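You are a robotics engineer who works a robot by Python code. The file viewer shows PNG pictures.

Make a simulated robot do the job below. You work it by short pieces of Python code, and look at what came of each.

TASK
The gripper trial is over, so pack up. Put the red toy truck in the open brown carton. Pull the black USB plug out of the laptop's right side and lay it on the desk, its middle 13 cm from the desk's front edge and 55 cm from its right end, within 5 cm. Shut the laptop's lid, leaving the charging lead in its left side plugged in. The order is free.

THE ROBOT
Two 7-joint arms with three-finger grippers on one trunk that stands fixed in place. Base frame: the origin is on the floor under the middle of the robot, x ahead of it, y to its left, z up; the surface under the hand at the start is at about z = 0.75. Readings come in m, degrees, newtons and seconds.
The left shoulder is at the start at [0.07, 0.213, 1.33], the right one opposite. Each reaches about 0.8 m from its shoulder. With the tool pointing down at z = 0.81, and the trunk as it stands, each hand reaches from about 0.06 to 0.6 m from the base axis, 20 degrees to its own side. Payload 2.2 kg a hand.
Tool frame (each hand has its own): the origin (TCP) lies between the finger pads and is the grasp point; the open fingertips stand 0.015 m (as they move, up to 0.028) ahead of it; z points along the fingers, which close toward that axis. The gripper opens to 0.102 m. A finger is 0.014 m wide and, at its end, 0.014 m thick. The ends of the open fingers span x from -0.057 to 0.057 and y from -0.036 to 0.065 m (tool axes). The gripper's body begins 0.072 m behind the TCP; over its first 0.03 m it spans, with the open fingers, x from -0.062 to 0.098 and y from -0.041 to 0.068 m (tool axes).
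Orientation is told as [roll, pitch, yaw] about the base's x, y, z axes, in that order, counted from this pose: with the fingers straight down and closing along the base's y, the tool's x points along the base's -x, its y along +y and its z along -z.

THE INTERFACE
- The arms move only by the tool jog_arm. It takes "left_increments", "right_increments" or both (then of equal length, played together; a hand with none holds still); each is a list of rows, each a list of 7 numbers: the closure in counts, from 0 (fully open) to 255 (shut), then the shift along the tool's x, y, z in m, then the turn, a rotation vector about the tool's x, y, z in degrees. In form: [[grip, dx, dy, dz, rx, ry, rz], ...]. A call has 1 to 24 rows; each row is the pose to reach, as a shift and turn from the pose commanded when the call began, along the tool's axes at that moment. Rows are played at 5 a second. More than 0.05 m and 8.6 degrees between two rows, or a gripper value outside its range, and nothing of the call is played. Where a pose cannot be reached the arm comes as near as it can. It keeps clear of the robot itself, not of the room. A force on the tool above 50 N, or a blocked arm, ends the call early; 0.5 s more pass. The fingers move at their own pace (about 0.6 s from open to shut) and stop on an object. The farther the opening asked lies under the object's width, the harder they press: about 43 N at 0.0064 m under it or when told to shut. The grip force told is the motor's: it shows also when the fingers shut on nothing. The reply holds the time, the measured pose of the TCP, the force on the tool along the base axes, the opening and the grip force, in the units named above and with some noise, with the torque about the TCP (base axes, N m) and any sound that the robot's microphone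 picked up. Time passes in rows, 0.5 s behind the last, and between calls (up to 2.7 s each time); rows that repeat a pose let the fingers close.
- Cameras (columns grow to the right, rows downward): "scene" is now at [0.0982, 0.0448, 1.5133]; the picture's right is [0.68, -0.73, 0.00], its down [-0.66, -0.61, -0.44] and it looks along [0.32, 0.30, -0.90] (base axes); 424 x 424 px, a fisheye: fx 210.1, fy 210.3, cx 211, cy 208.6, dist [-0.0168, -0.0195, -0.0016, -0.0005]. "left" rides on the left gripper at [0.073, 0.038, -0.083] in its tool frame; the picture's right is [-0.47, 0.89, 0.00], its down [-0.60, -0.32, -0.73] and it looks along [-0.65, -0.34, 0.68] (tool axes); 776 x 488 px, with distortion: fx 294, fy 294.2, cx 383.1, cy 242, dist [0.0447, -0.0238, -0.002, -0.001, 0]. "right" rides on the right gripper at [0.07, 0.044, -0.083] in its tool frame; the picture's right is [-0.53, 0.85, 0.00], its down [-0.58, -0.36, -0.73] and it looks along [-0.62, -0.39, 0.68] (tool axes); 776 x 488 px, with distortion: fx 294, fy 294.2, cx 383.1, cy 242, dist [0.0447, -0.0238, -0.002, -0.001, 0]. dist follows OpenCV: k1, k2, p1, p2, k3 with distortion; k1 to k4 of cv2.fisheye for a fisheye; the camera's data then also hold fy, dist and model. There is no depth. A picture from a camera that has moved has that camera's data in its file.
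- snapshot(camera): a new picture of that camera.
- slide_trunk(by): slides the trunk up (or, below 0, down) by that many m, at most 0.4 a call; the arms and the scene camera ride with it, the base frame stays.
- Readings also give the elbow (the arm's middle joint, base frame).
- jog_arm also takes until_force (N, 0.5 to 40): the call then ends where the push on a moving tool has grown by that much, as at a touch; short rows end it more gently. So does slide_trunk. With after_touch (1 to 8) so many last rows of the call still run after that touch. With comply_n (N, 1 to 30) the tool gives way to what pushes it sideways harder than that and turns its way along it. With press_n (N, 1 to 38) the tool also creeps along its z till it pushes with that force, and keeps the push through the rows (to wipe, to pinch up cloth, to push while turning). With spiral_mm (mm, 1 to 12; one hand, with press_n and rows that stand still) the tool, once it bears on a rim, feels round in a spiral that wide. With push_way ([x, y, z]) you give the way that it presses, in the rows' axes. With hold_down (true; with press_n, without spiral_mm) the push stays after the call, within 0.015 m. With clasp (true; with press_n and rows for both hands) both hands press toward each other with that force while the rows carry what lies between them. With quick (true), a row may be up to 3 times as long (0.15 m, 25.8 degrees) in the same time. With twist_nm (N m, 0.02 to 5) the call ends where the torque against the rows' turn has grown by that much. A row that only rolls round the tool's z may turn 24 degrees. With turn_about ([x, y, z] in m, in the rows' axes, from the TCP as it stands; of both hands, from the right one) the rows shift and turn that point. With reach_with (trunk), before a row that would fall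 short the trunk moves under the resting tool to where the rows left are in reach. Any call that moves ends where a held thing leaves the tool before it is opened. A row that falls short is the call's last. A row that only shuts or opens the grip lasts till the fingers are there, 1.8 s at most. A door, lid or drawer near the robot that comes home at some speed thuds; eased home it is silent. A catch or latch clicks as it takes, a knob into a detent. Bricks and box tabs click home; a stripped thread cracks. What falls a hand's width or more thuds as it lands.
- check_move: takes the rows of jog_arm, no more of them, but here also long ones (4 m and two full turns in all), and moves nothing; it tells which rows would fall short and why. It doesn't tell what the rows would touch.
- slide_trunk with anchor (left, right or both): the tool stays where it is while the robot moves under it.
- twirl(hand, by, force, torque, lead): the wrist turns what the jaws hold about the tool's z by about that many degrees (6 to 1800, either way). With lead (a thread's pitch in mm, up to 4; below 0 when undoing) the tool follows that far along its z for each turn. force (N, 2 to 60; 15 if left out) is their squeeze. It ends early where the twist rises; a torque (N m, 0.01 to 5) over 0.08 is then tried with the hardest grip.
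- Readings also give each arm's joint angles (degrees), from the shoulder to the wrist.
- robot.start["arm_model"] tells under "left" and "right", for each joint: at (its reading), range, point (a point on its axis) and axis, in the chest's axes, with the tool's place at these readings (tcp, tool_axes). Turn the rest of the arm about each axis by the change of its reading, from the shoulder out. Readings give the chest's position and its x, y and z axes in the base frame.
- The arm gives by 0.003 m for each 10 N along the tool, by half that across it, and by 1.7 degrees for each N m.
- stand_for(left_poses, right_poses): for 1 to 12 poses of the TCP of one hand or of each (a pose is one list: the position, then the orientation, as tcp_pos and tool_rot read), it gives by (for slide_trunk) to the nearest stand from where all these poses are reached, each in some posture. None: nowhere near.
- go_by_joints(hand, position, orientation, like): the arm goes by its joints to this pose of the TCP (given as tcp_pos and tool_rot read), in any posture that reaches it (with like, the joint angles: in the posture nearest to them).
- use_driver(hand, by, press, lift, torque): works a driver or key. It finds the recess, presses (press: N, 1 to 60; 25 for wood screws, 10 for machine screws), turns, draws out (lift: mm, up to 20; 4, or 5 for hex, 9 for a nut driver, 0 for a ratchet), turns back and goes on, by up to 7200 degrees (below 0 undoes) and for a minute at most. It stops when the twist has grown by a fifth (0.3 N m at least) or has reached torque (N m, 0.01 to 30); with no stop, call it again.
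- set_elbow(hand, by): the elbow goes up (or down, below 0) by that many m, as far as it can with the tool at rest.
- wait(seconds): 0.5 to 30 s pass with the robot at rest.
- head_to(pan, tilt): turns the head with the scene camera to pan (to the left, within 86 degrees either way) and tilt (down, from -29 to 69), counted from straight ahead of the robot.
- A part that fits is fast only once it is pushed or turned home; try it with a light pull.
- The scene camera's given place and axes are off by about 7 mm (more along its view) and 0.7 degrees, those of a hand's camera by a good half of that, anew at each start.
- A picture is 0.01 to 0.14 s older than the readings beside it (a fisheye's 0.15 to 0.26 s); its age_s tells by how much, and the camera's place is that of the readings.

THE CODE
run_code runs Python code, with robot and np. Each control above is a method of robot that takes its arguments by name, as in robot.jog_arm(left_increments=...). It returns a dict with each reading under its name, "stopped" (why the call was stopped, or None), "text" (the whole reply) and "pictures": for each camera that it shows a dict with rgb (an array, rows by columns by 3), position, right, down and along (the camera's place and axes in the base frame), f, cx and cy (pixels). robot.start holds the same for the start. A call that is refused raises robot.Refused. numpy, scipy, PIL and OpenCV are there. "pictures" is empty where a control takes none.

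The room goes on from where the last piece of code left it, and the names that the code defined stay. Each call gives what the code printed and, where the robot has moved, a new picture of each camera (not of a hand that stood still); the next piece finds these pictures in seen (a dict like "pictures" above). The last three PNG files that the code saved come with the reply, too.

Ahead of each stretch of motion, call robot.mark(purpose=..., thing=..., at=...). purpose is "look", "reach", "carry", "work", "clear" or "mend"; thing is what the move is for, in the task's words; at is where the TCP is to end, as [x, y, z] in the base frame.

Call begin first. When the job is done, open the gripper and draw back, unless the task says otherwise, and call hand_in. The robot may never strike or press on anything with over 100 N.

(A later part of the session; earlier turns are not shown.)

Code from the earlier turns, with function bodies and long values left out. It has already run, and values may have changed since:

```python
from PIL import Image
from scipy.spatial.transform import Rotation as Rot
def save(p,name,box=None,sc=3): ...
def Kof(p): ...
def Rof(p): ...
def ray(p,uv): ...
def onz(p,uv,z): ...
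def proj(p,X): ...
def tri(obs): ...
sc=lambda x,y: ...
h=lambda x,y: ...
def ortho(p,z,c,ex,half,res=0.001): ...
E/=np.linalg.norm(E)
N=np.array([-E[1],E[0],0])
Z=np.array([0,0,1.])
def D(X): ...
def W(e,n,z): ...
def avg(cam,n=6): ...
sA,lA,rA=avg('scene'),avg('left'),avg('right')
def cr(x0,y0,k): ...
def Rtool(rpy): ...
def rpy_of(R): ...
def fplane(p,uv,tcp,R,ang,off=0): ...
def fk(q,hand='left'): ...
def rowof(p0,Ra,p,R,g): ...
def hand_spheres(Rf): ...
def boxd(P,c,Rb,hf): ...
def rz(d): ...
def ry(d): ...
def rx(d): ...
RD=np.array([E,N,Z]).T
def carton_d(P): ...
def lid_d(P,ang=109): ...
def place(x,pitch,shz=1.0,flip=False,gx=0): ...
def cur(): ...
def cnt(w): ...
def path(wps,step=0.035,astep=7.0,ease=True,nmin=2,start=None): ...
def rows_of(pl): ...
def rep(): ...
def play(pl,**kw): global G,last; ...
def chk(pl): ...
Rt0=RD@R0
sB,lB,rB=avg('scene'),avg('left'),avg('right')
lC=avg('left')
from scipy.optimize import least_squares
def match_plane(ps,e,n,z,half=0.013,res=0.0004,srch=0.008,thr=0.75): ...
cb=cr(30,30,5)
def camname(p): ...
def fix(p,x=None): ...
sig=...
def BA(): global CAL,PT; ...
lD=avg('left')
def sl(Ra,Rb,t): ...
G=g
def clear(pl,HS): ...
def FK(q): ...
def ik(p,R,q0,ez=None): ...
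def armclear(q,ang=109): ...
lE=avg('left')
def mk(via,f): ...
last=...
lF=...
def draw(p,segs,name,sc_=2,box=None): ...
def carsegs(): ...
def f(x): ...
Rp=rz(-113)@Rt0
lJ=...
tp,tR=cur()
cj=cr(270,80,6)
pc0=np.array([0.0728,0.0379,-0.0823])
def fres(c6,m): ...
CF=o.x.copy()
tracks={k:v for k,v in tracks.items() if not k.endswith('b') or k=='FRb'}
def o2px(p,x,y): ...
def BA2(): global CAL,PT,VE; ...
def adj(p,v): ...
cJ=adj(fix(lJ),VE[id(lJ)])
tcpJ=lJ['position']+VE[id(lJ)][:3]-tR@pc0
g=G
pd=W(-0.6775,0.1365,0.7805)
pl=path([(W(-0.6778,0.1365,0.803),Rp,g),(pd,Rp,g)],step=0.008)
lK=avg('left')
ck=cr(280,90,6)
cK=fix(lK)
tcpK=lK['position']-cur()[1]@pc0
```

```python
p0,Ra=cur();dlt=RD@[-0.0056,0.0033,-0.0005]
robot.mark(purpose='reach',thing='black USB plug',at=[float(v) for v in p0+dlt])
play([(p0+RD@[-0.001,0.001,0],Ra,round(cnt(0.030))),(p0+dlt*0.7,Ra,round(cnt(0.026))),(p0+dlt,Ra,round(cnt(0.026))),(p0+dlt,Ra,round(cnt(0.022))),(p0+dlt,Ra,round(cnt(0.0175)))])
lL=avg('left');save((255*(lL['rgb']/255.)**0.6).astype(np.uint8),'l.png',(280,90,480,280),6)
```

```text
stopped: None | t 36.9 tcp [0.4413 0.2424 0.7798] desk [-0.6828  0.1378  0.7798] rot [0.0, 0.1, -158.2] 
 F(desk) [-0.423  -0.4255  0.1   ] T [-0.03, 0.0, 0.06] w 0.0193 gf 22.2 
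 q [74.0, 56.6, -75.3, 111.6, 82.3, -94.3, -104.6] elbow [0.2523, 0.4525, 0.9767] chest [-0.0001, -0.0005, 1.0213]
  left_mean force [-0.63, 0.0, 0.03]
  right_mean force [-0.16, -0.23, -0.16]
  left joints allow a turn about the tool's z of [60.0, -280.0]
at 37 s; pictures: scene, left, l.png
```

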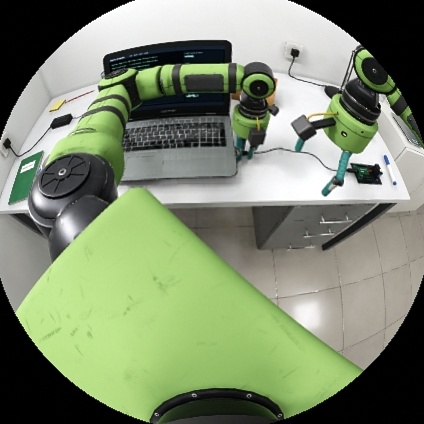

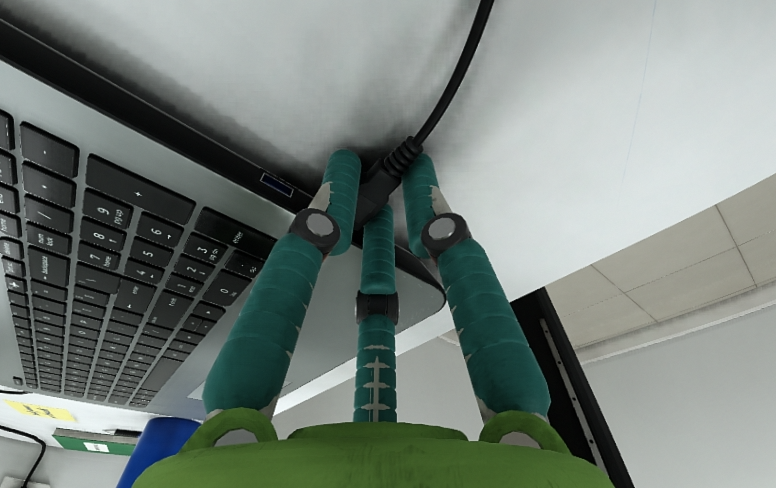

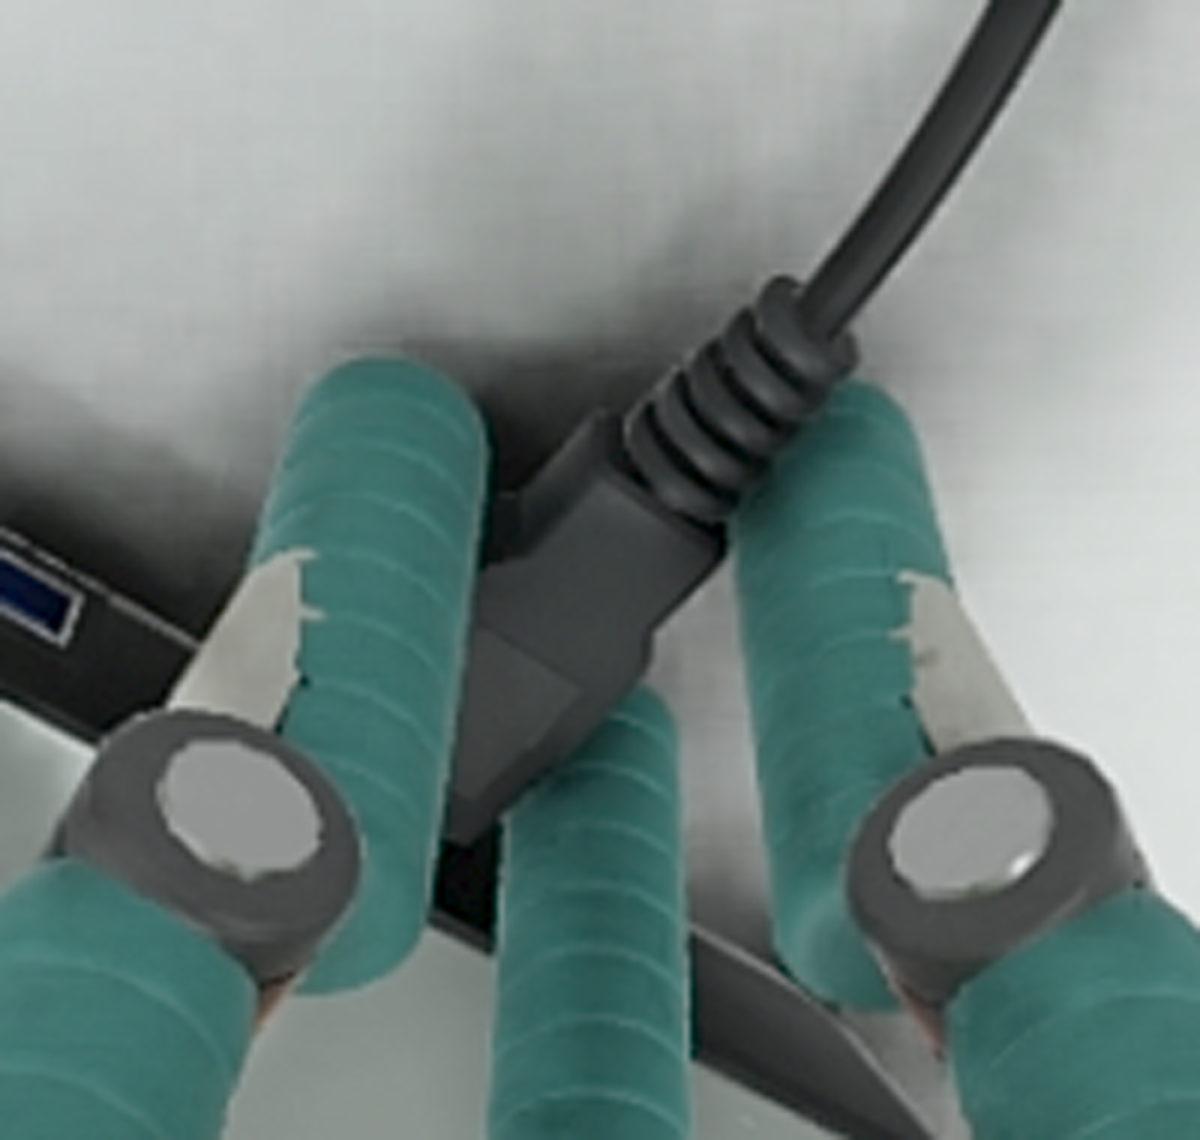

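```python
p0,Ra=cur();g=round(cnt(0.014))
robot.mark(purpose='work',thing='black USB plug',at=[float(v) for v in p0+0.03*E])
play([(p0,Ra,g)]+[(p0+E*d,Ra,g) for d in (0.002,0.005,0.008,0.012,0.016,0.02,0.025,0.03)],until_force=25)
lM=avg('left');save((255*(lM['rgb']/255.)**0.6).astype(np.uint8),'l.png',(260,90,480,320),5)
```

```text
stopped: None | t 39.3 tcp [0.4635 0.2226 0.782 ] desk [-0.6531  0.1396  0.782 ] rot [0.0, 0.1, -158.2] 
 F(desk) [-1.4129 -0.4285 -0.5   ] T [0.0, 0.0, -0.01] w 0.0184 gf 40.9 
 q [74.9, 50.9, -75.5, 106.4, 81.6, -95.2, -104.3] elbow [0.2792, 0.4301, 0.9722] chest [-0.0001, -0.0006, 1.0213]
  left joints allow a turn about the tool's z of [60.0, -280.0]
  heard pop
at 39 s; pictures: scene, left, l.png
```

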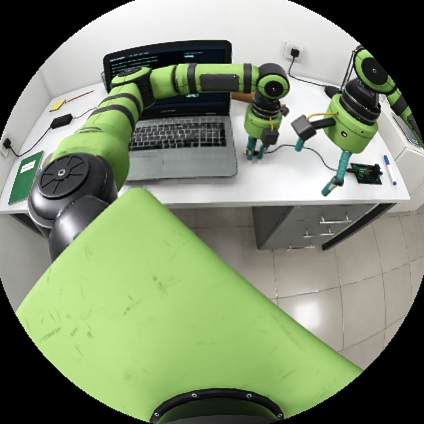

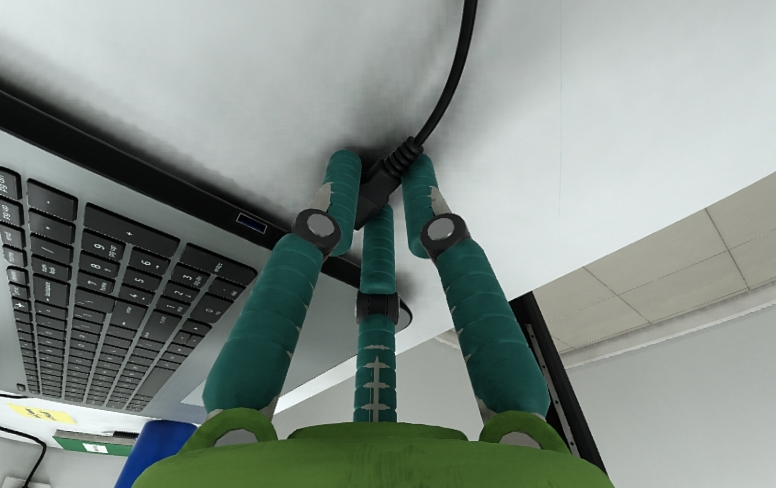

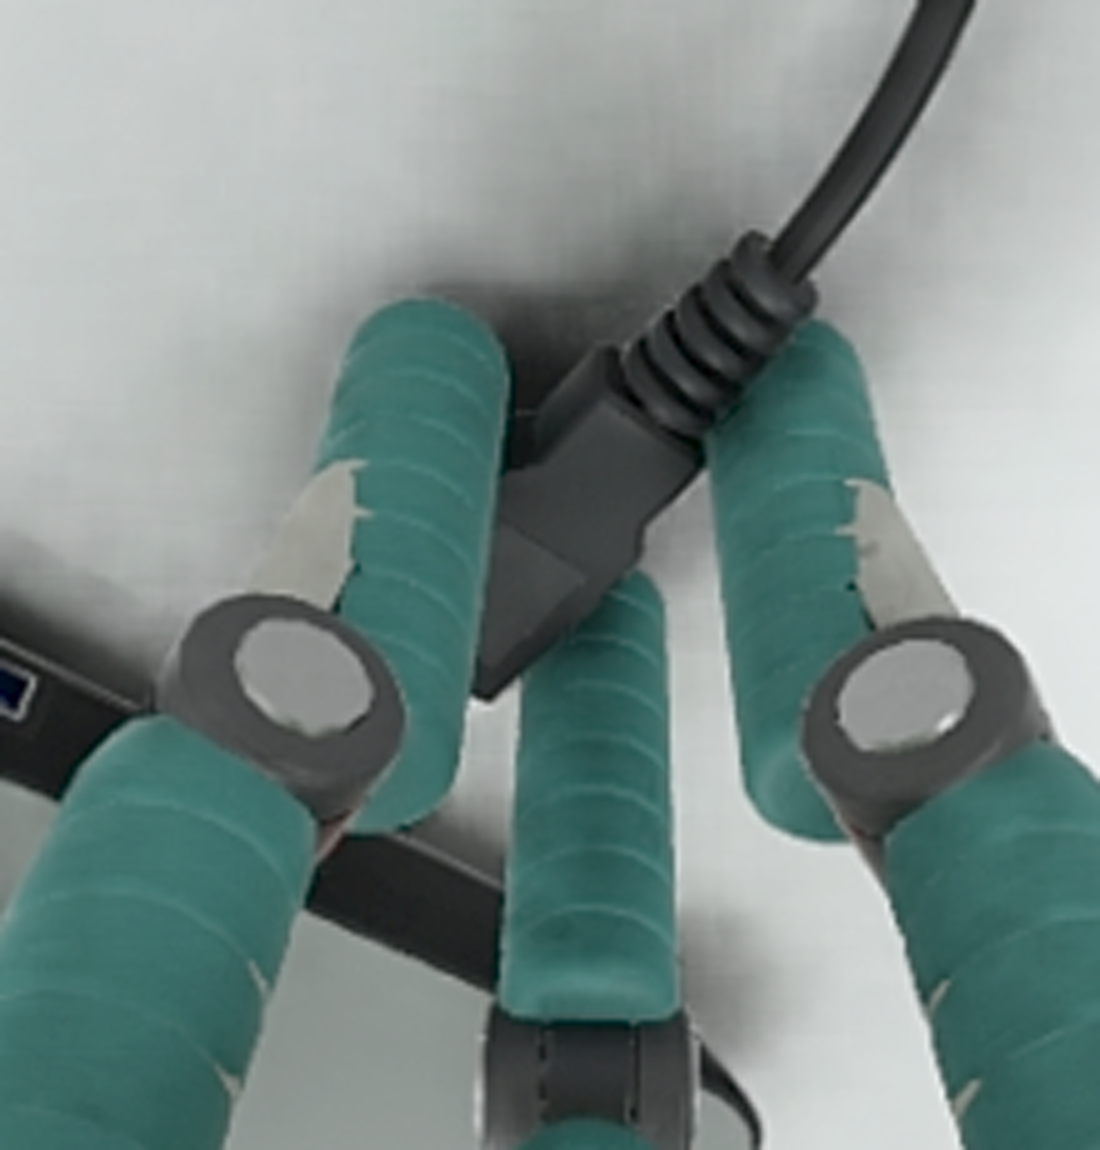

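```python
Rq=rz(25)@Rp
pq=W(-0.541,0.130,0.7785)
robot.mark(purpose='carry',thing='black USB plug',at=[float(v) for v in pq])
pl=path([(W(-0.62,0.136,0.798),sl(Rp,Rq,0.3),g),(W(-0.565,0.131,0.798),sl(Rp,Rq,0.85),g),(pq+Z*0.007,Rq,g)],step=0.018)
t=robot.check_move(left_increments=rows_of(pl+[(pq,Rq,g)]))['text'];print(t)
if t.startswith('every'):
    play(pl)
    if last['stopped'] is None:
        play(path([(pq,Rq,g)],step=0.002),until_force=2.5)
    lN=avg('left');save(avg('scene'),'s.png',(190,60,424,220),5)
```

```text
every row is in reach
stopped: None | t 41.4 tcp [0.536  0.1353 0.783 ] desk [-0.5401  0.1294  0.783 ] rot [0.2, 0.1, -133.3] 
 F(desk) [ 0.3521  0.496  -0.5   ] T [0.0, 0.03, -0.01] w 0.0184 gf 40.9 
 q [77.8, 29.3, -76.5, 83.0, 78.3, -95.8, -81.4] elbow [0.3407, 0.3367, 0.9736] chest [-0.0005, -0.0008, 1.0254]
  left joints allow a turn about the tool's z of [90.0, -260.0]
stopped: None | t 42.4 tcp [0.5361 0.1381 0.7807] desk [-0.542   0.1315  0.7807] rot [-0.3, -0.4, -132.9] 
 F(desk) [ 0.2123 -0.0701 -0.1   ] T [-0.02, 0.0, 0.01] w 0.0184 gf 40.7 
 q [77.4, 29.3, -76.5, 82.4, 78.6, -95.8, -81.5] elbow [0.3413, 0.3378, 0.9718] chest [-0.0005, -0.0007, 1.0252]
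  left joints allow a turn about the tool's z of [90.0, -260.0]
at 42 s; pictures: scene, left, s.png
```

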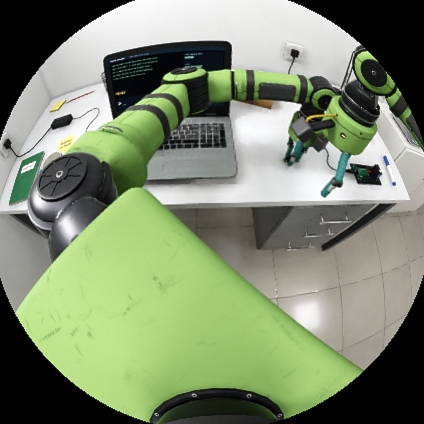

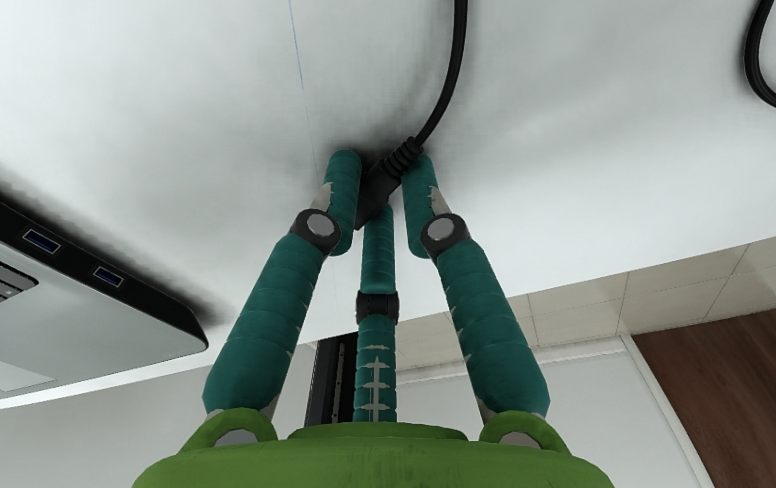

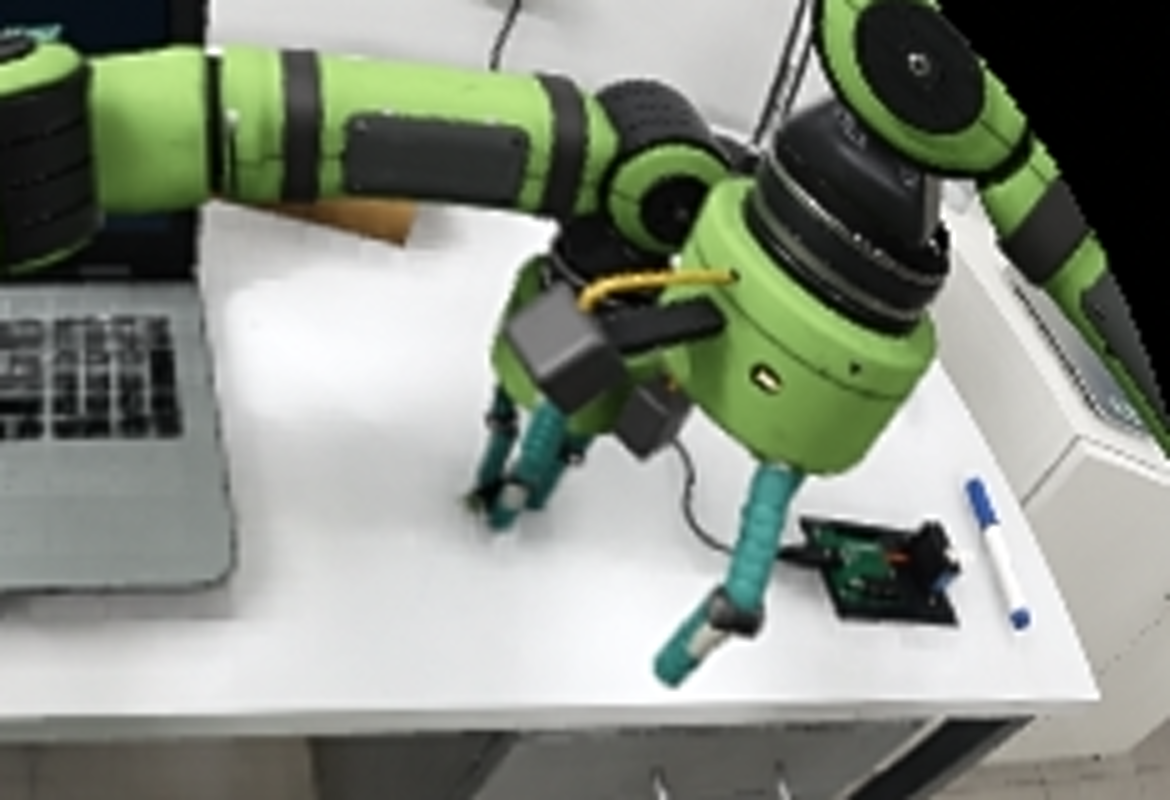

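```python
p0,Ra=cur()
robot.mark(purpose='clear',thing='black USB plug',at=[float(v) for v in p0+0.2*Z])
play([(p0-Z*0.001,Ra,round(cnt(0.024))),(p0-Z*0.001,Ra,round(cnt(0.032))),(p0,Ra,round(cnt(0.042)))])
def plane(p,a,b):
    o,d1=ray(p,a);_,d2=ray(p,b);n=np.cross(d1,d2);return o,n/np.linalg.norm(n)
def one(p,uv,e):
    o,d=ray(p,uv);return D(o+d*(e-D(o)[0])/(d@E))
cA=adj(fix(lA),VE[id(lA)]);o_,n_=plane(cA,h(930,494),h(1305,0))
for p,q in ((fix(sB),cb(970,60)),(fix(sB),cb(800,66)),(fix(sB),cb(660,80)),(fix(sB),cb(400,130)),(fix(sA),sc(680,189)),(fix(sA),sc(420,200))):
    o,d=ray(p,q);print('top',D(o+d*((o_-o)@n_)/(d@n_)))
print('right edge',[one(cA,h(*q),-0.709) for q in((797,322),(850,425),(895,503))],[one(fix(lF),q,-0.709) for q in((592,168),(668,198),(770,238))])
save((255*(lF['rgb']/255.)**0.55).astype(np.uint8),'l.png',(500,0,776,290),4)
```

```text
stopped: None | t 43.4 tcp [0.5365 0.1387 0.7779] desk [-0.5422  0.1322  0.7779] rot [-0.2, 0.0, -132.9] 
 F(desk) [0.141  0.1418 0.1   ] T [0.01, 0.01, -0.01] w 0.0404 gf 0.0 
 q [77.4, 29.5, -76.6, 82.9, 78.2, -95.7, -81.2] elbow [0.3407, 0.3384, 0.9674] chest [-0.0005, -0.0007, 1.0252]
  left joints allow a turn about the tool's z of [90.0, -260.0]
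top [-0.7311  0.3771  1.0073]
top [-0.8263  0.3792  1.004 ]
top [-0.9067  0.3796  1.0031]
top [-1.07    0.3775  1.0053]
top [-0.7323  0.3812  1.0016]
top [-0.9732  0.3763  1.0074]
right edge [array([-0.709 ,  0.3018,  0.7749]), array([-0.709 ,  0.343 ,  0.9105]), array([-0.709 ,  0.3709,  0.9884])] [array([-0.709 ,  0.3025,  0.7769]), array([-0.709 ,  0.3202,  0.8341]), array([-0.709 ,  0.3381,  0.8857])]
at 43 s; pictures: scene, left, l.png
```

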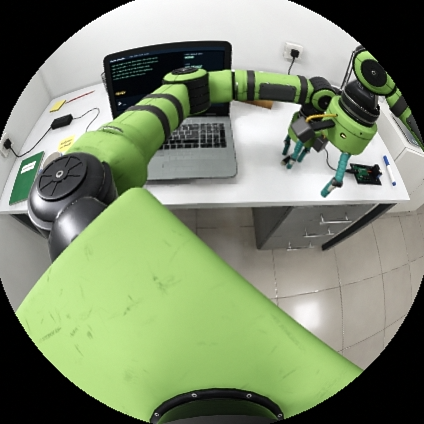

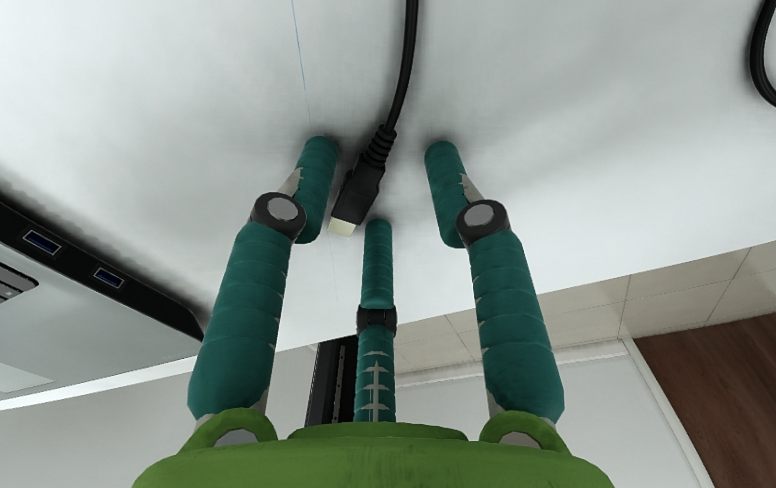

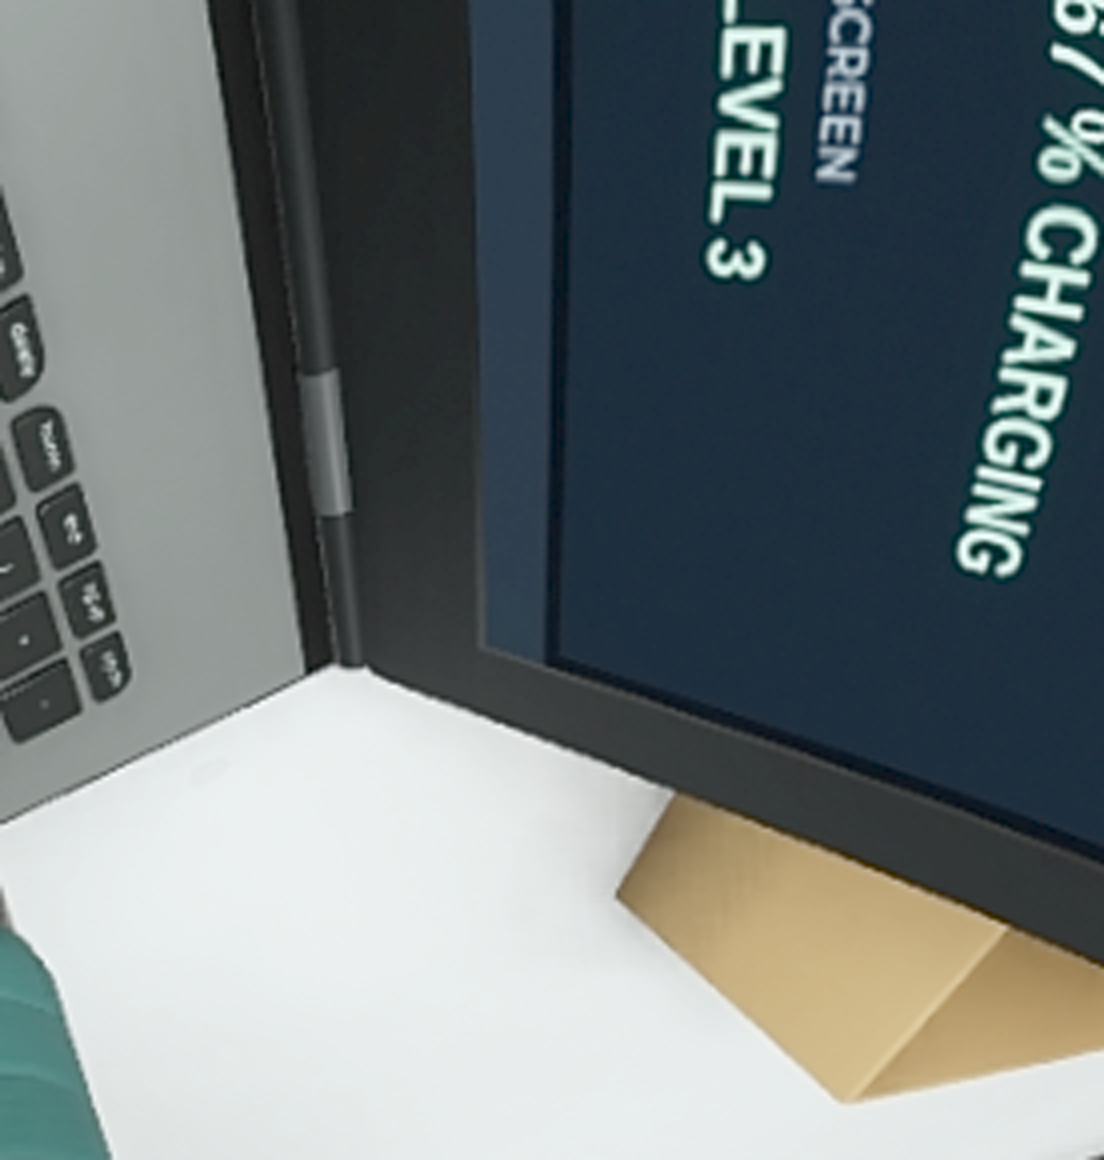

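```python
HN,HZ,LL=0.301,0.772,0.245
def lid_d(P,ang=108):
    Rl=RD@rx(180-ang)
    return boxd(P,W(-0.905,HN,HZ)+Rl@[0,LL/2,-0.002],Rl,[0.196,LL/2,0.0035])
def dense(Rf):
    H=hand_spheres(Rf);ex=[]
    for a in np.radians([90,-30,210]):
        for zz in np.arange(-0.015,0.0211,0.001): ex.append([Rf*np.cos(a),Rf*np.sin(a),zz,0.007])
    return np.r_[H,ex]
HL=dense(0.027);EL=-0.83
Rl0=rz(-120)@Rt0
def lidpose(th,gap=0.0,rho=0.222):
    tau=np.interp(th,[0,60,108],[0,4,14])
    R=Rot.from_rotvec(E*np.radians(tau)).as_matrix()@Rl0
    Rl=RD@rx(180-th);nb=-Rl[:,2]
    tipc=R@np.array([0,0,0.021])+Rot.from_rotvec(E*np.radians(tau)).apply(-N*0.0135)
    base=W(EL,HN,HZ)+Rl[:,1]*rho-tipc
    for s_ in np.arange(0.08,0,-0.0002):
        p=base+nb*s_
        if (lid_d(HL[:,:3]@R.T+p,th)-HL[:,3]).min()<=gap: break
    return p,R
ch=list(last['chest position'])
for dz in (0.15,0.2,0.25):
    last['chest position']=[0,0,ch[2]+dz];q=np.array([80,55,-70,50,70,-80,-130.]);print(dz)
    for th in (108,90,70,50,30,15,0):
        p,R=lidpose(th);q,er=ik(p,R,q);pts=FK(q)[2]
        print(th,D(p),q.round(0),round(er,2),'reach',np.linalg.norm(pts[5]-pts[1]).round(3),'elbow',D(pts[3]),'arm-lid',(lid_d(np.linspace(pts[3],pts[5],10),th).min()-0.05).round(3))
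last['chest position']=ch
```

```text
0.15
108 [-0.83    0.412   0.9956] [  82.   66.  -72.   67.   73.  -89. -166.] 0.0 reach 0.516 elbow [-1.0052  0.1456  1.1639] arm-lid 0.147
90 [-0.83    0.3271  1.0171] [  83.   75.  -71.   91.   79.  -97. -151.] 0.0 reach 0.448 elbow [-1.0521  0.1284  1.171 ] arm-lid 0.152
70 [-0.83    0.2479  1.0072] [  81.   82.  -71.  109.   86.  -98. -139.] 0.0 reach 0.386 elbow [-1.0819  0.1125  1.1729] arm-lid 0.148
50 [-0.83    0.1801  0.9718] [  77.   86.  -75.  123.   87.  -92. -128.] 0.0 reach 0.328 elbow [-1.1012  0.0997  1.1718] arm-lid 0.164
30 [-0.83    0.1277  0.9152] [  70.   87.  -81.  133.   80.  -83. -119.] 0.0 reach 0.286 elbow [-1.1064  0.0956  1.165 ] arm-lid 0.181
15 [-0.83    0.1029  0.8627] [  64.   85.  -86.  134.   72.  -76. -114.] 0.0 reach 0.281 elbow [-1.0993  0.1     1.1524] arm-lid 0.188
0 [-0.83    0.0925  0.8054] [  57.   80.  -91.  129.   63.  -69. -111.] 0.0 reach 0.3 elbow [-1.0853  0.1069  1.1327] arm-lid 0.191
0.2
108 [-0.83    0.412   0.9956] [  76.   66.  -73.   67.   73.  -82. -164.] 0.0 reach 0.516 elbow [-1.0074  0.144   1.1982] arm-lid 0.148
90 [-0.83    0.3271  1.0171] [  76.   76.  -73.   92.   78.  -89. -150.] 0.0 reach 0.445 elbow [-1.0566  0.1259  1.2097] arm-lid 0.16
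70 [-0.83    0.2479  1.0072] [  74.   82.  -74.  109.   82.  -89. -138.] 0.0 reach 0.383 elbow [-1.0851  0.1103  1.2144] arm-lid 0.165
50 [-0.83    0.1801  0.9718] [  70.   86.  -77.  123.   81.  -84. -128.] 0.0 reach 0.33 elbow [-1.1001  0.1002  1.2136] arm-lid 0.173
30 [-0.83    0.1277  0.9152] [  63.   85.  -83.  130.   73.  -76. -118.] 0.0 reach 0.298 elbow [-1.0991  0.1002  1.2028] arm-lid 0.181
15 [-0.83    0.1029  0.8627] [  57.   81.  -88.  129.   64.  -70. -112.] 0.0 reach 0.302 elbow [-1.0878  0.1056  1.1848] arm-lid 0.188
0 [-0.83    0.0925  0.8054] [  51.   76.  -92.  123.   57.  -63. -110.] 0.0 reach 0.329 elbow [-1.0711  0.1106  1.1598] arm-lid 0.191
0.25
108 [-0.83    0.412   0.9956] [  71.   65.  -75.   65.   73.  -75. -164.] 0.0 reach 0.52 elbow [-1.0038  0.143   1.2319] arm-lid 0.148
90 [-0.83    0.3271  1.0171] [  70.   75.  -75.   91.   76.  -81. -149.] 0.0 reach 0.448 elbow [-1.0559  0.1253  1.2478] arm-lid 0.16
70 [-0.83    0.2479  1.0072] [  68.   81.  -76.  108.   79.  -82. -138.] 0.0 reach 0.387 elbow [-1.0831  0.1109  1.2543] arm-lid 0.165
50 [-0.83    0.1801  0.9718] [  63.   84.  -80.  120.   76.  -77. -127.] 0.0 reach 0.34 elbow [-1.0941  0.1036  1.252 ] arm-lid 0.173
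30 [-0.83    0.1277  0.9152] [  56.   81.  -86.  125.   66.  -70. -117.] 0.0 reach 0.318 elbow [-1.0882  0.1055  1.2356] arm-lid 0.181
15 [-0.83    0.1029  0.8627] [  50.   77.  -90.  123.   58.  -64. -111.] 0.0 reach 0.33 elbow [-1.0743  0.1094  1.2123] arm-lid 0.188
0 [-0.83    0.0925  0.8054] [  45.   70.  -92.  115.   53.  -58. -110.] 0.0 reach 0.363 elbow [-1.0559  0.1106  1.1831] arm-lid 0.191
at 43 s; pictures: none, as the robot has not moved
```

```python
last=robot.slide_trunk(by=0.2);rep()
lO=avg('left');sO=avg('scene')
EL=-0.825;g=round(cnt(0.04))
pb,Rb=lidpose(108,gap=0.016)
p0,Ra=cur()
pl=path([(W(-0.63,0.27,1.05),sl(Ra,Rb,0.4),g),(W(-0.74,0.40,1.068),sl(Ra,Rb,0.8),g),(W(-0.81,0.432,1.04),Rb,g),(pb,Rb,g)],step=0.04)
for p,R,_ in pl: print(D(p),(lid_d(HL[:,:3]@R.T+p)-HL[:,3]).min().round(3))
arc=[lidpose(th)+(g,) for th in (100,85,70,55,40,25,12,0)]
chk(pl+arc)
Image.fromarray(ortho(fix(lO),0.753,W(-0.55,0.13,0),E,(0.2,0.15),0.0004)).save('l.png')
```

```text
stopped: None | t 46.5 tcp [0.5345 0.1381 0.979 ] desk [-0.5432  0.1303  0.979 ] rot [-0.2, 0.0, -132.9] 
 F(desk) [ 0.2845 -0.5648 -1.2   ] T [0.02, -0.02, -0.01] w 0.0404 gf 0.1 
 q [76.7, 29.4, -76.1, 82.9, 77.6, -95.9, -81.3] elbow [0.3399, 0.3364, 1.1685] chest [0.0021, 0.0005, 1.226]
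[-0.5476  0.139   0.9849] 0.232
[-0.5616  0.1645  1.0017] 0.209
[-0.5801  0.1956  1.0203] 0.179
[-0.6     0.2266  1.0356] 0.148
[-0.621   0.2574  1.0468] 0.115
[-0.6432  0.2887  1.0538] 0.08
[-0.6668  0.3221  1.0597] 0.05
[-0.6921  0.3548  1.0644] 0.038
[-0.7193  0.3836  1.0673] 0.032
[-0.7494  0.4059  1.0672] 0.035
[-0.7882  0.4254  1.0551] 0.037
[-0.8137  0.432   1.0344] 0.036
[-0.8236  0.4309  1.0027] 0.02
[-0.825   0.4297  0.9898] 0.016
22 every row is in reach
at 47 s; pictures: scene, right, left, l.png
```

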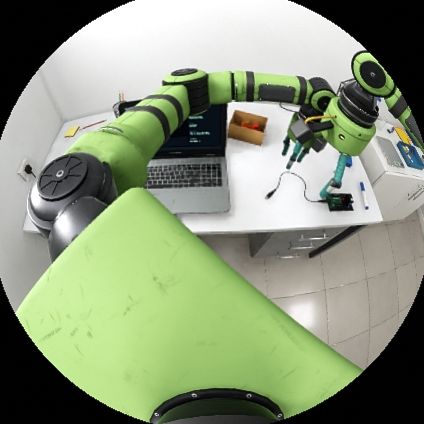

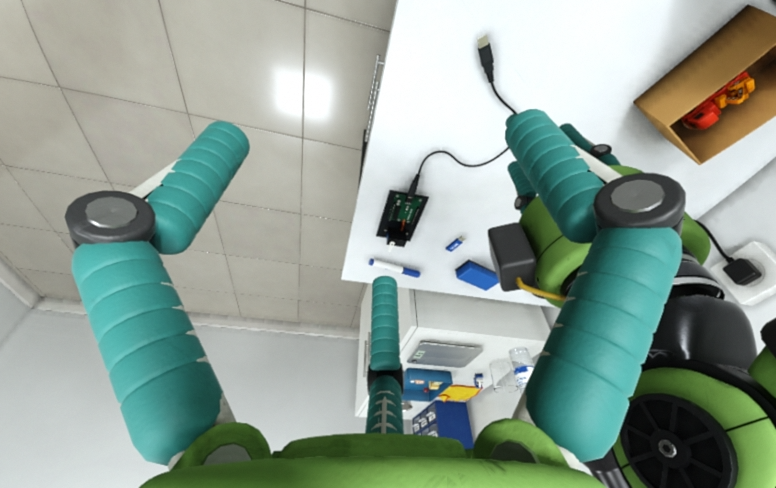

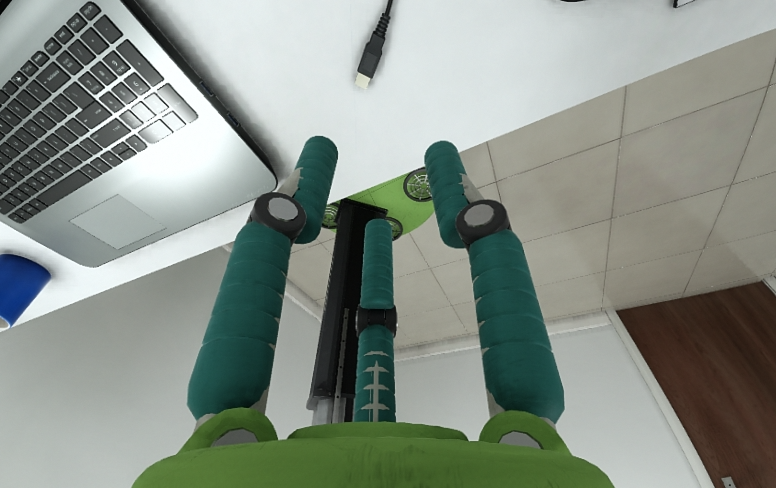

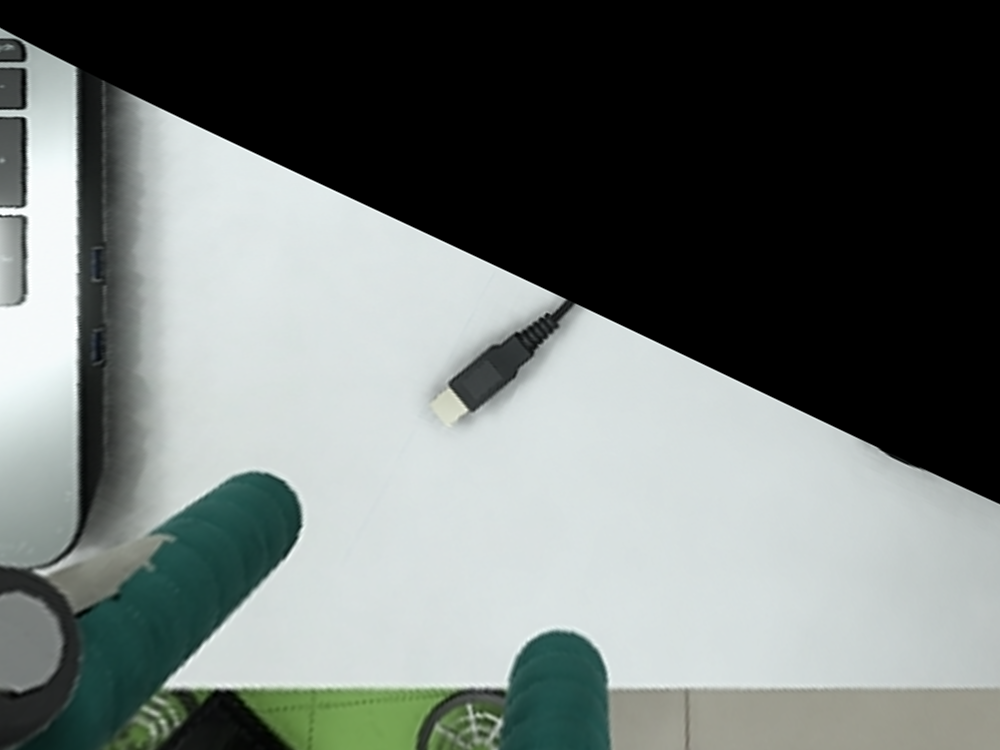

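```python
robot.mark(purpose='reach',thing="laptop's lid",at=[float(v) for v in pb])
play(pl)
def lidsegs(th):
    Rl=RD@rx(180-th);c=[W(e,HN,HZ)+Rl@[0,y,-0.005] for e,y in((-0.709,0),(-0.709,LL),(-1.1,LL),(-1.1,0))]
    return [(c[i],c[i-1]) for i in range(4)]
lP=avg('left');draw(fix(lP),lidsegs(108),'l.png')
```

```text
stopped: None | t 49.8 tcp [0.5479 0.5459 0.988 ] desk [-0.8229  0.4273  0.988 ] rot [-6.9, 12.0, -166.2] 
 F(desk) [ 0.0013 -0.4243  0.4   ] T [-0.04, 0.01, -0.02] w 0.0404 gf 0.1 
 q [78.6, 61.9, -77.0, 59.0, 75.0, -79.3, -168.0] elbow [0.2345, 0.4676, 1.1982] chest [0.0018, 0.0004, 1.2256]
  left joints allow a turn about the tool's z of [0.0, -340.0]
at 50 s; pictures: scene, left, l.png
```

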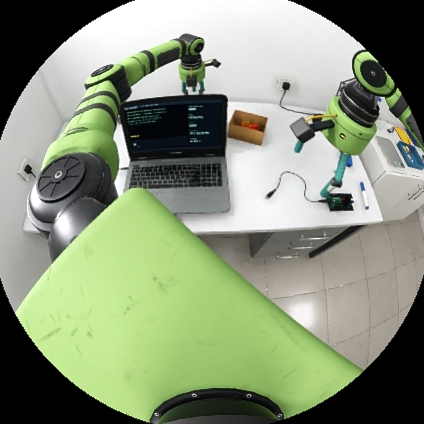

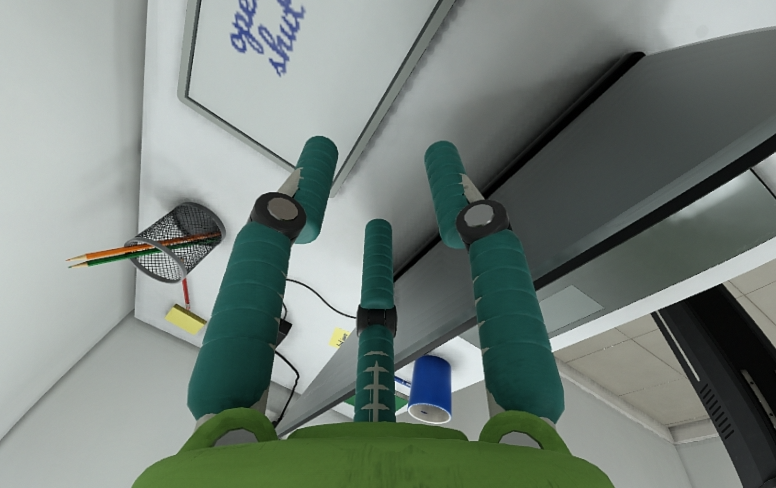

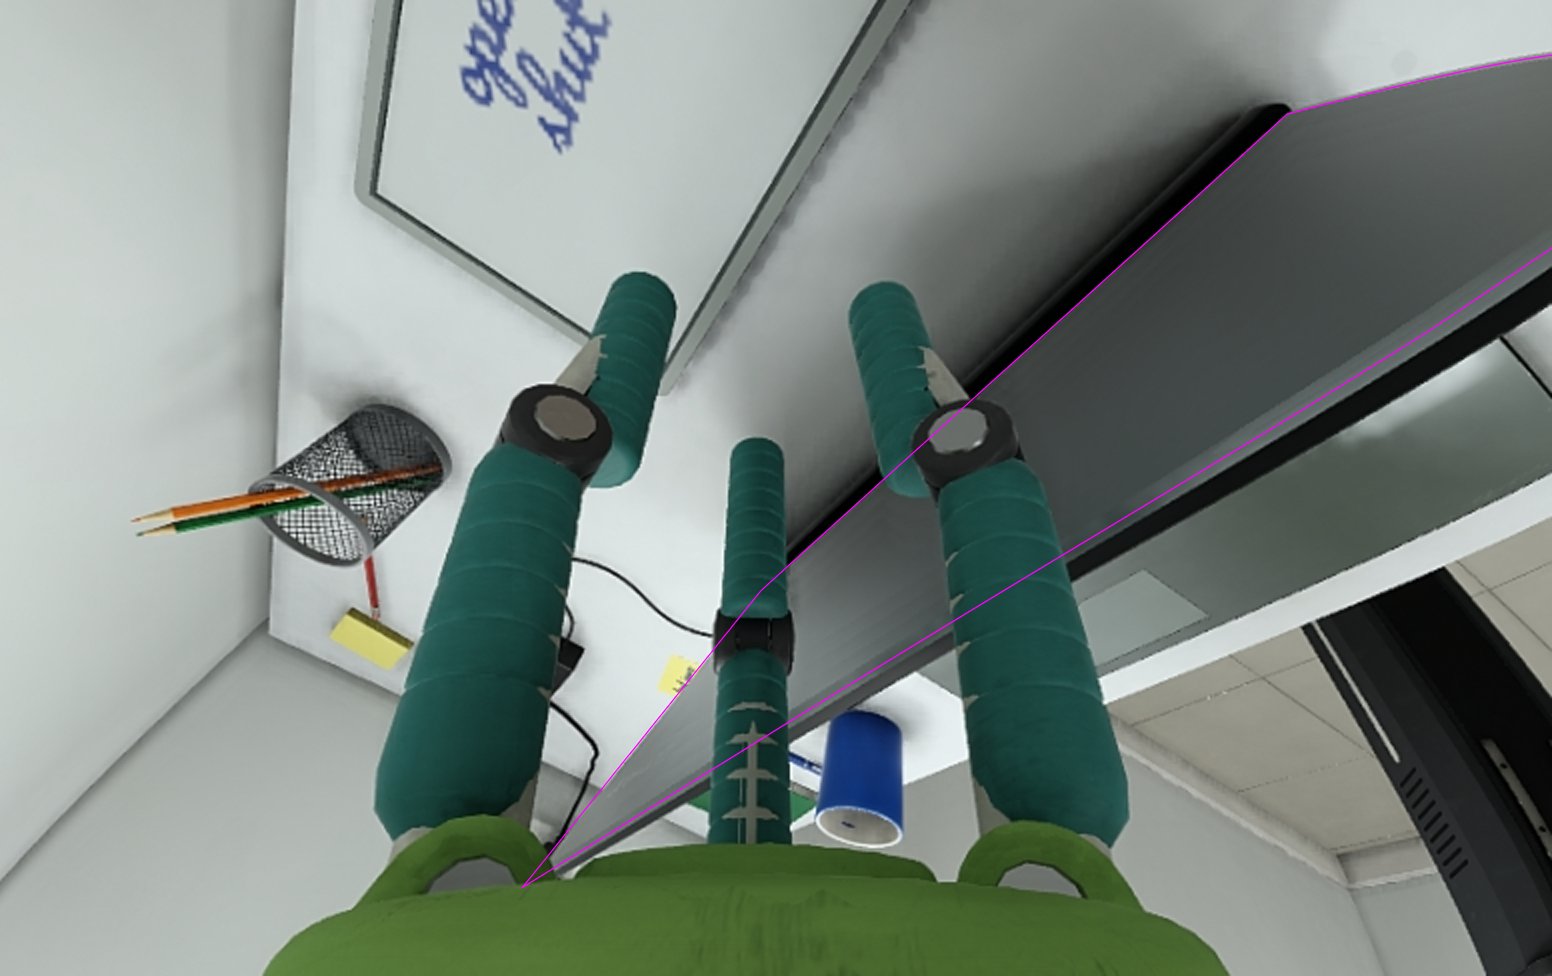

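```python
pe,Re=lidpose(0)
robot.mark(purpose='work',thing="laptop's lid",at=[float(v) for v in pe])
rr=lambda th:np.interp(th,[80,108],[0.222,0.229])
pl=[lidpose(108,0.010,0.226)+(g,),lidpose(108,0.004,0.229)+(g,)]+[lidpose(th,0,rr(th))+(g,) for th in (107.5,106,103.5,100,96,92,88,84,80,76,72,68,64,60,56,52.5,50)]
play(pl)
lQ=avg('left');draw(fix(lQ),lidsegs(50),'l.png')
```

```text
stopped: None | t 54.2 tcp [0.3715 0.3749 0.9702] desk [-0.826   0.1817  0.9702] rot [-1.8, 2.8, -164.9] 
 F(desk) [-0.6379  0.4931  0.5   ] T [0.0, -0.02, -0.02] w 0.0368 gf 0.1 
 q [69.7, 84.3, -77.3, 121.6, 80.9, -84.3, -127.2] elbow [0.1278, 0.5114, 1.211] chest [0.0019, 0.0004, 1.2255]
  left joints allow a turn about the tool's z of [40.0, -300.0]
at 54 s; pictures: scene, left, l.png
```

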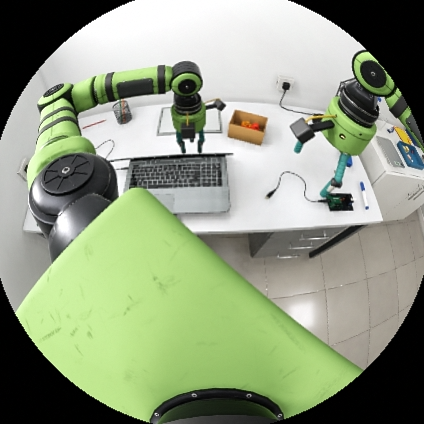

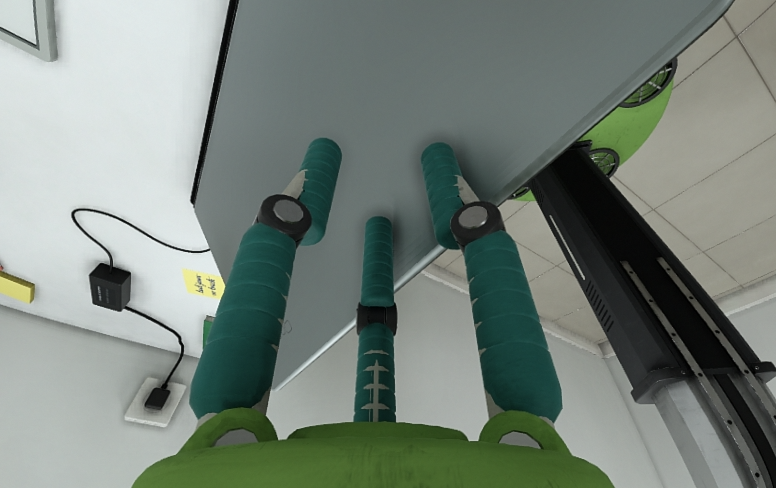

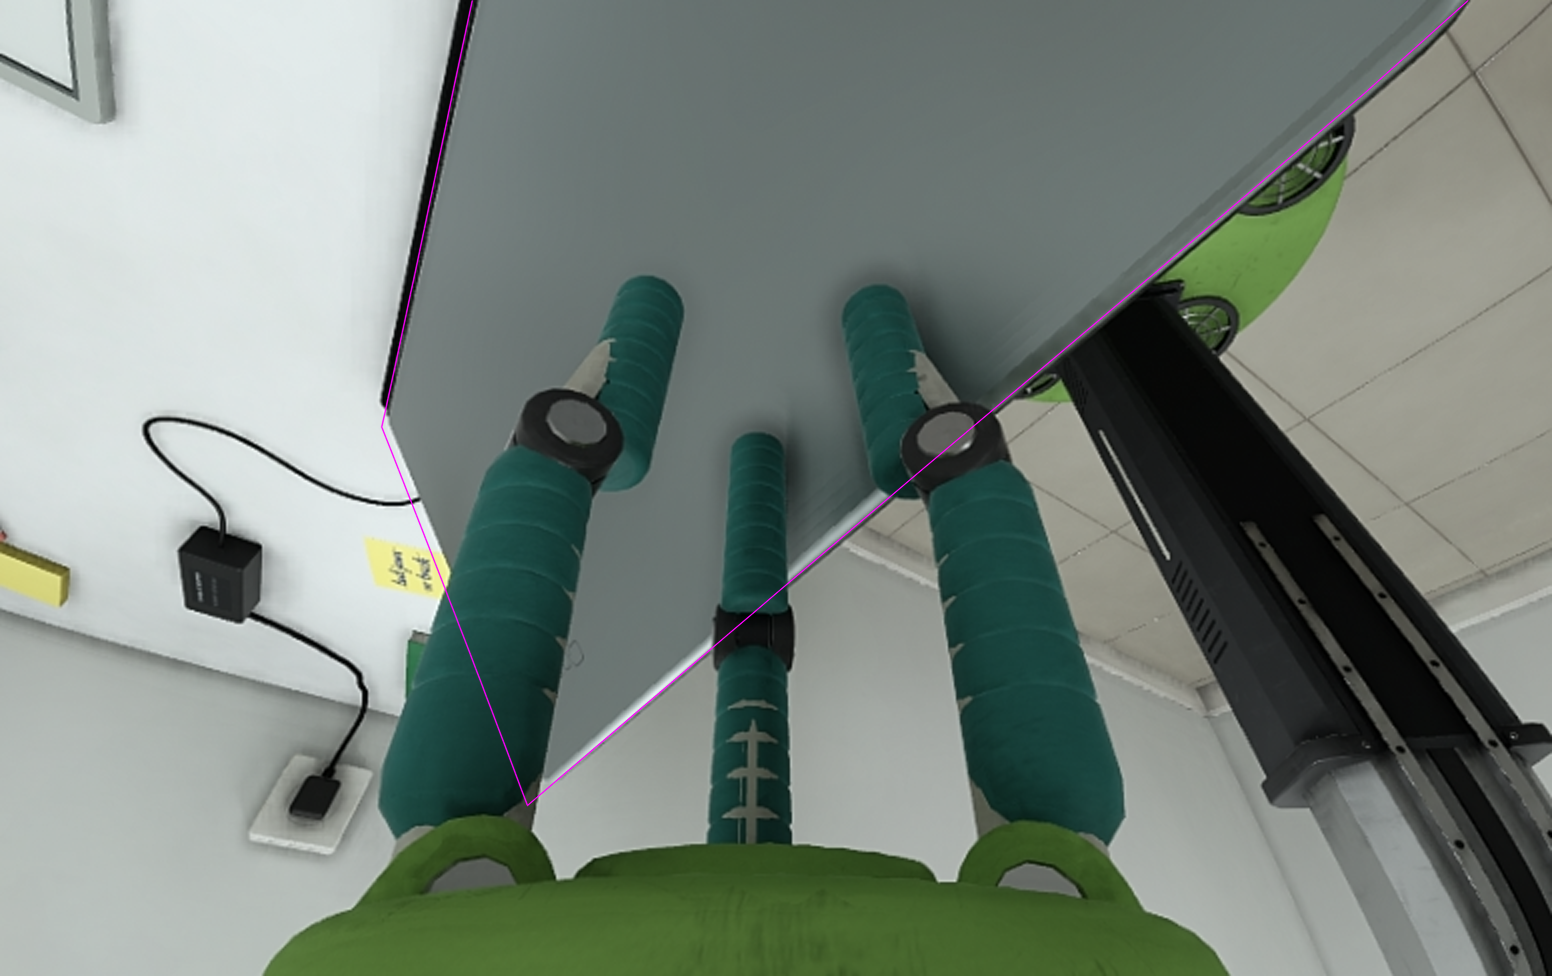

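```python
pl=[lidpose(th)+(g,) for th in (48,45,41,37,33,29,25,21.5,18.5,16,13.5,11.5,10,9)]
play(pl)
if last['stopped'] is None and np.linalg.norm(last['left_force'])<10:
    pl=[lidpose(th)+(g,) for th in (8,7,6,5,4,3.2,2.4,1.8,1.2,0.6,0)]+[(pe-Z*d,Re,g) for d in (0.002,0.004,0.006)]
    play(pl,until_force=8)
lR=avg('left');draw(fix(lR),lidsegs(0),'l.png')
```

```text
stopped: None | t 57.4 tcp [0.3142 0.3162 0.8412] desk [-0.8248  0.0997  0.8412] rot [-0.3, 0.7, -165.4] 
 F(desk) [-0.4264  0.7058 -0.3   ] T [-0.01, 0.02, 0.01] w 0.0368 gf 0.1 
 q [58.0, 78.1, -93.5, 126.8, 61.5, -67.1, -110.4] elbow [0.1477, 0.504, 1.1764] chest [0.0001, -0.0001, 1.2253]
  left joints allow a turn about the tool's z of [60.0, -280.0]
stopped: stopped in row 14 (left hand): the force on the tool changed by as much as was asked; the commanded pose now lies on the row's line, as far along as the tool got | t 60.9 tcp [0.3096 0.31   0.8047] desk [-0.8236  0.092   0.8047] rot [0.1, -0.1, -165.2] 
 F(desk) [ 0.0713 -0.2119  0.    ] T [-0.01, -0.02, 0.03] w 0.0368 gf 0.1 
 q [53.9, 74.7, -95.2, 122.3, 58.1, -62.8, -109.3] elbow [0.1545, 0.4981, 1.1606] chest [-0.0002, -0.0002, 1.2252]
  left joints allow a turn about the tool's z of [60.0, -280.0]
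  stopped in row 14 (left hand) the force on the tool changed by as much as was asked; the commanded pose now lies on the row's line, as far along as the tool got
at 61 s; pictures: scene, left, l.png
```

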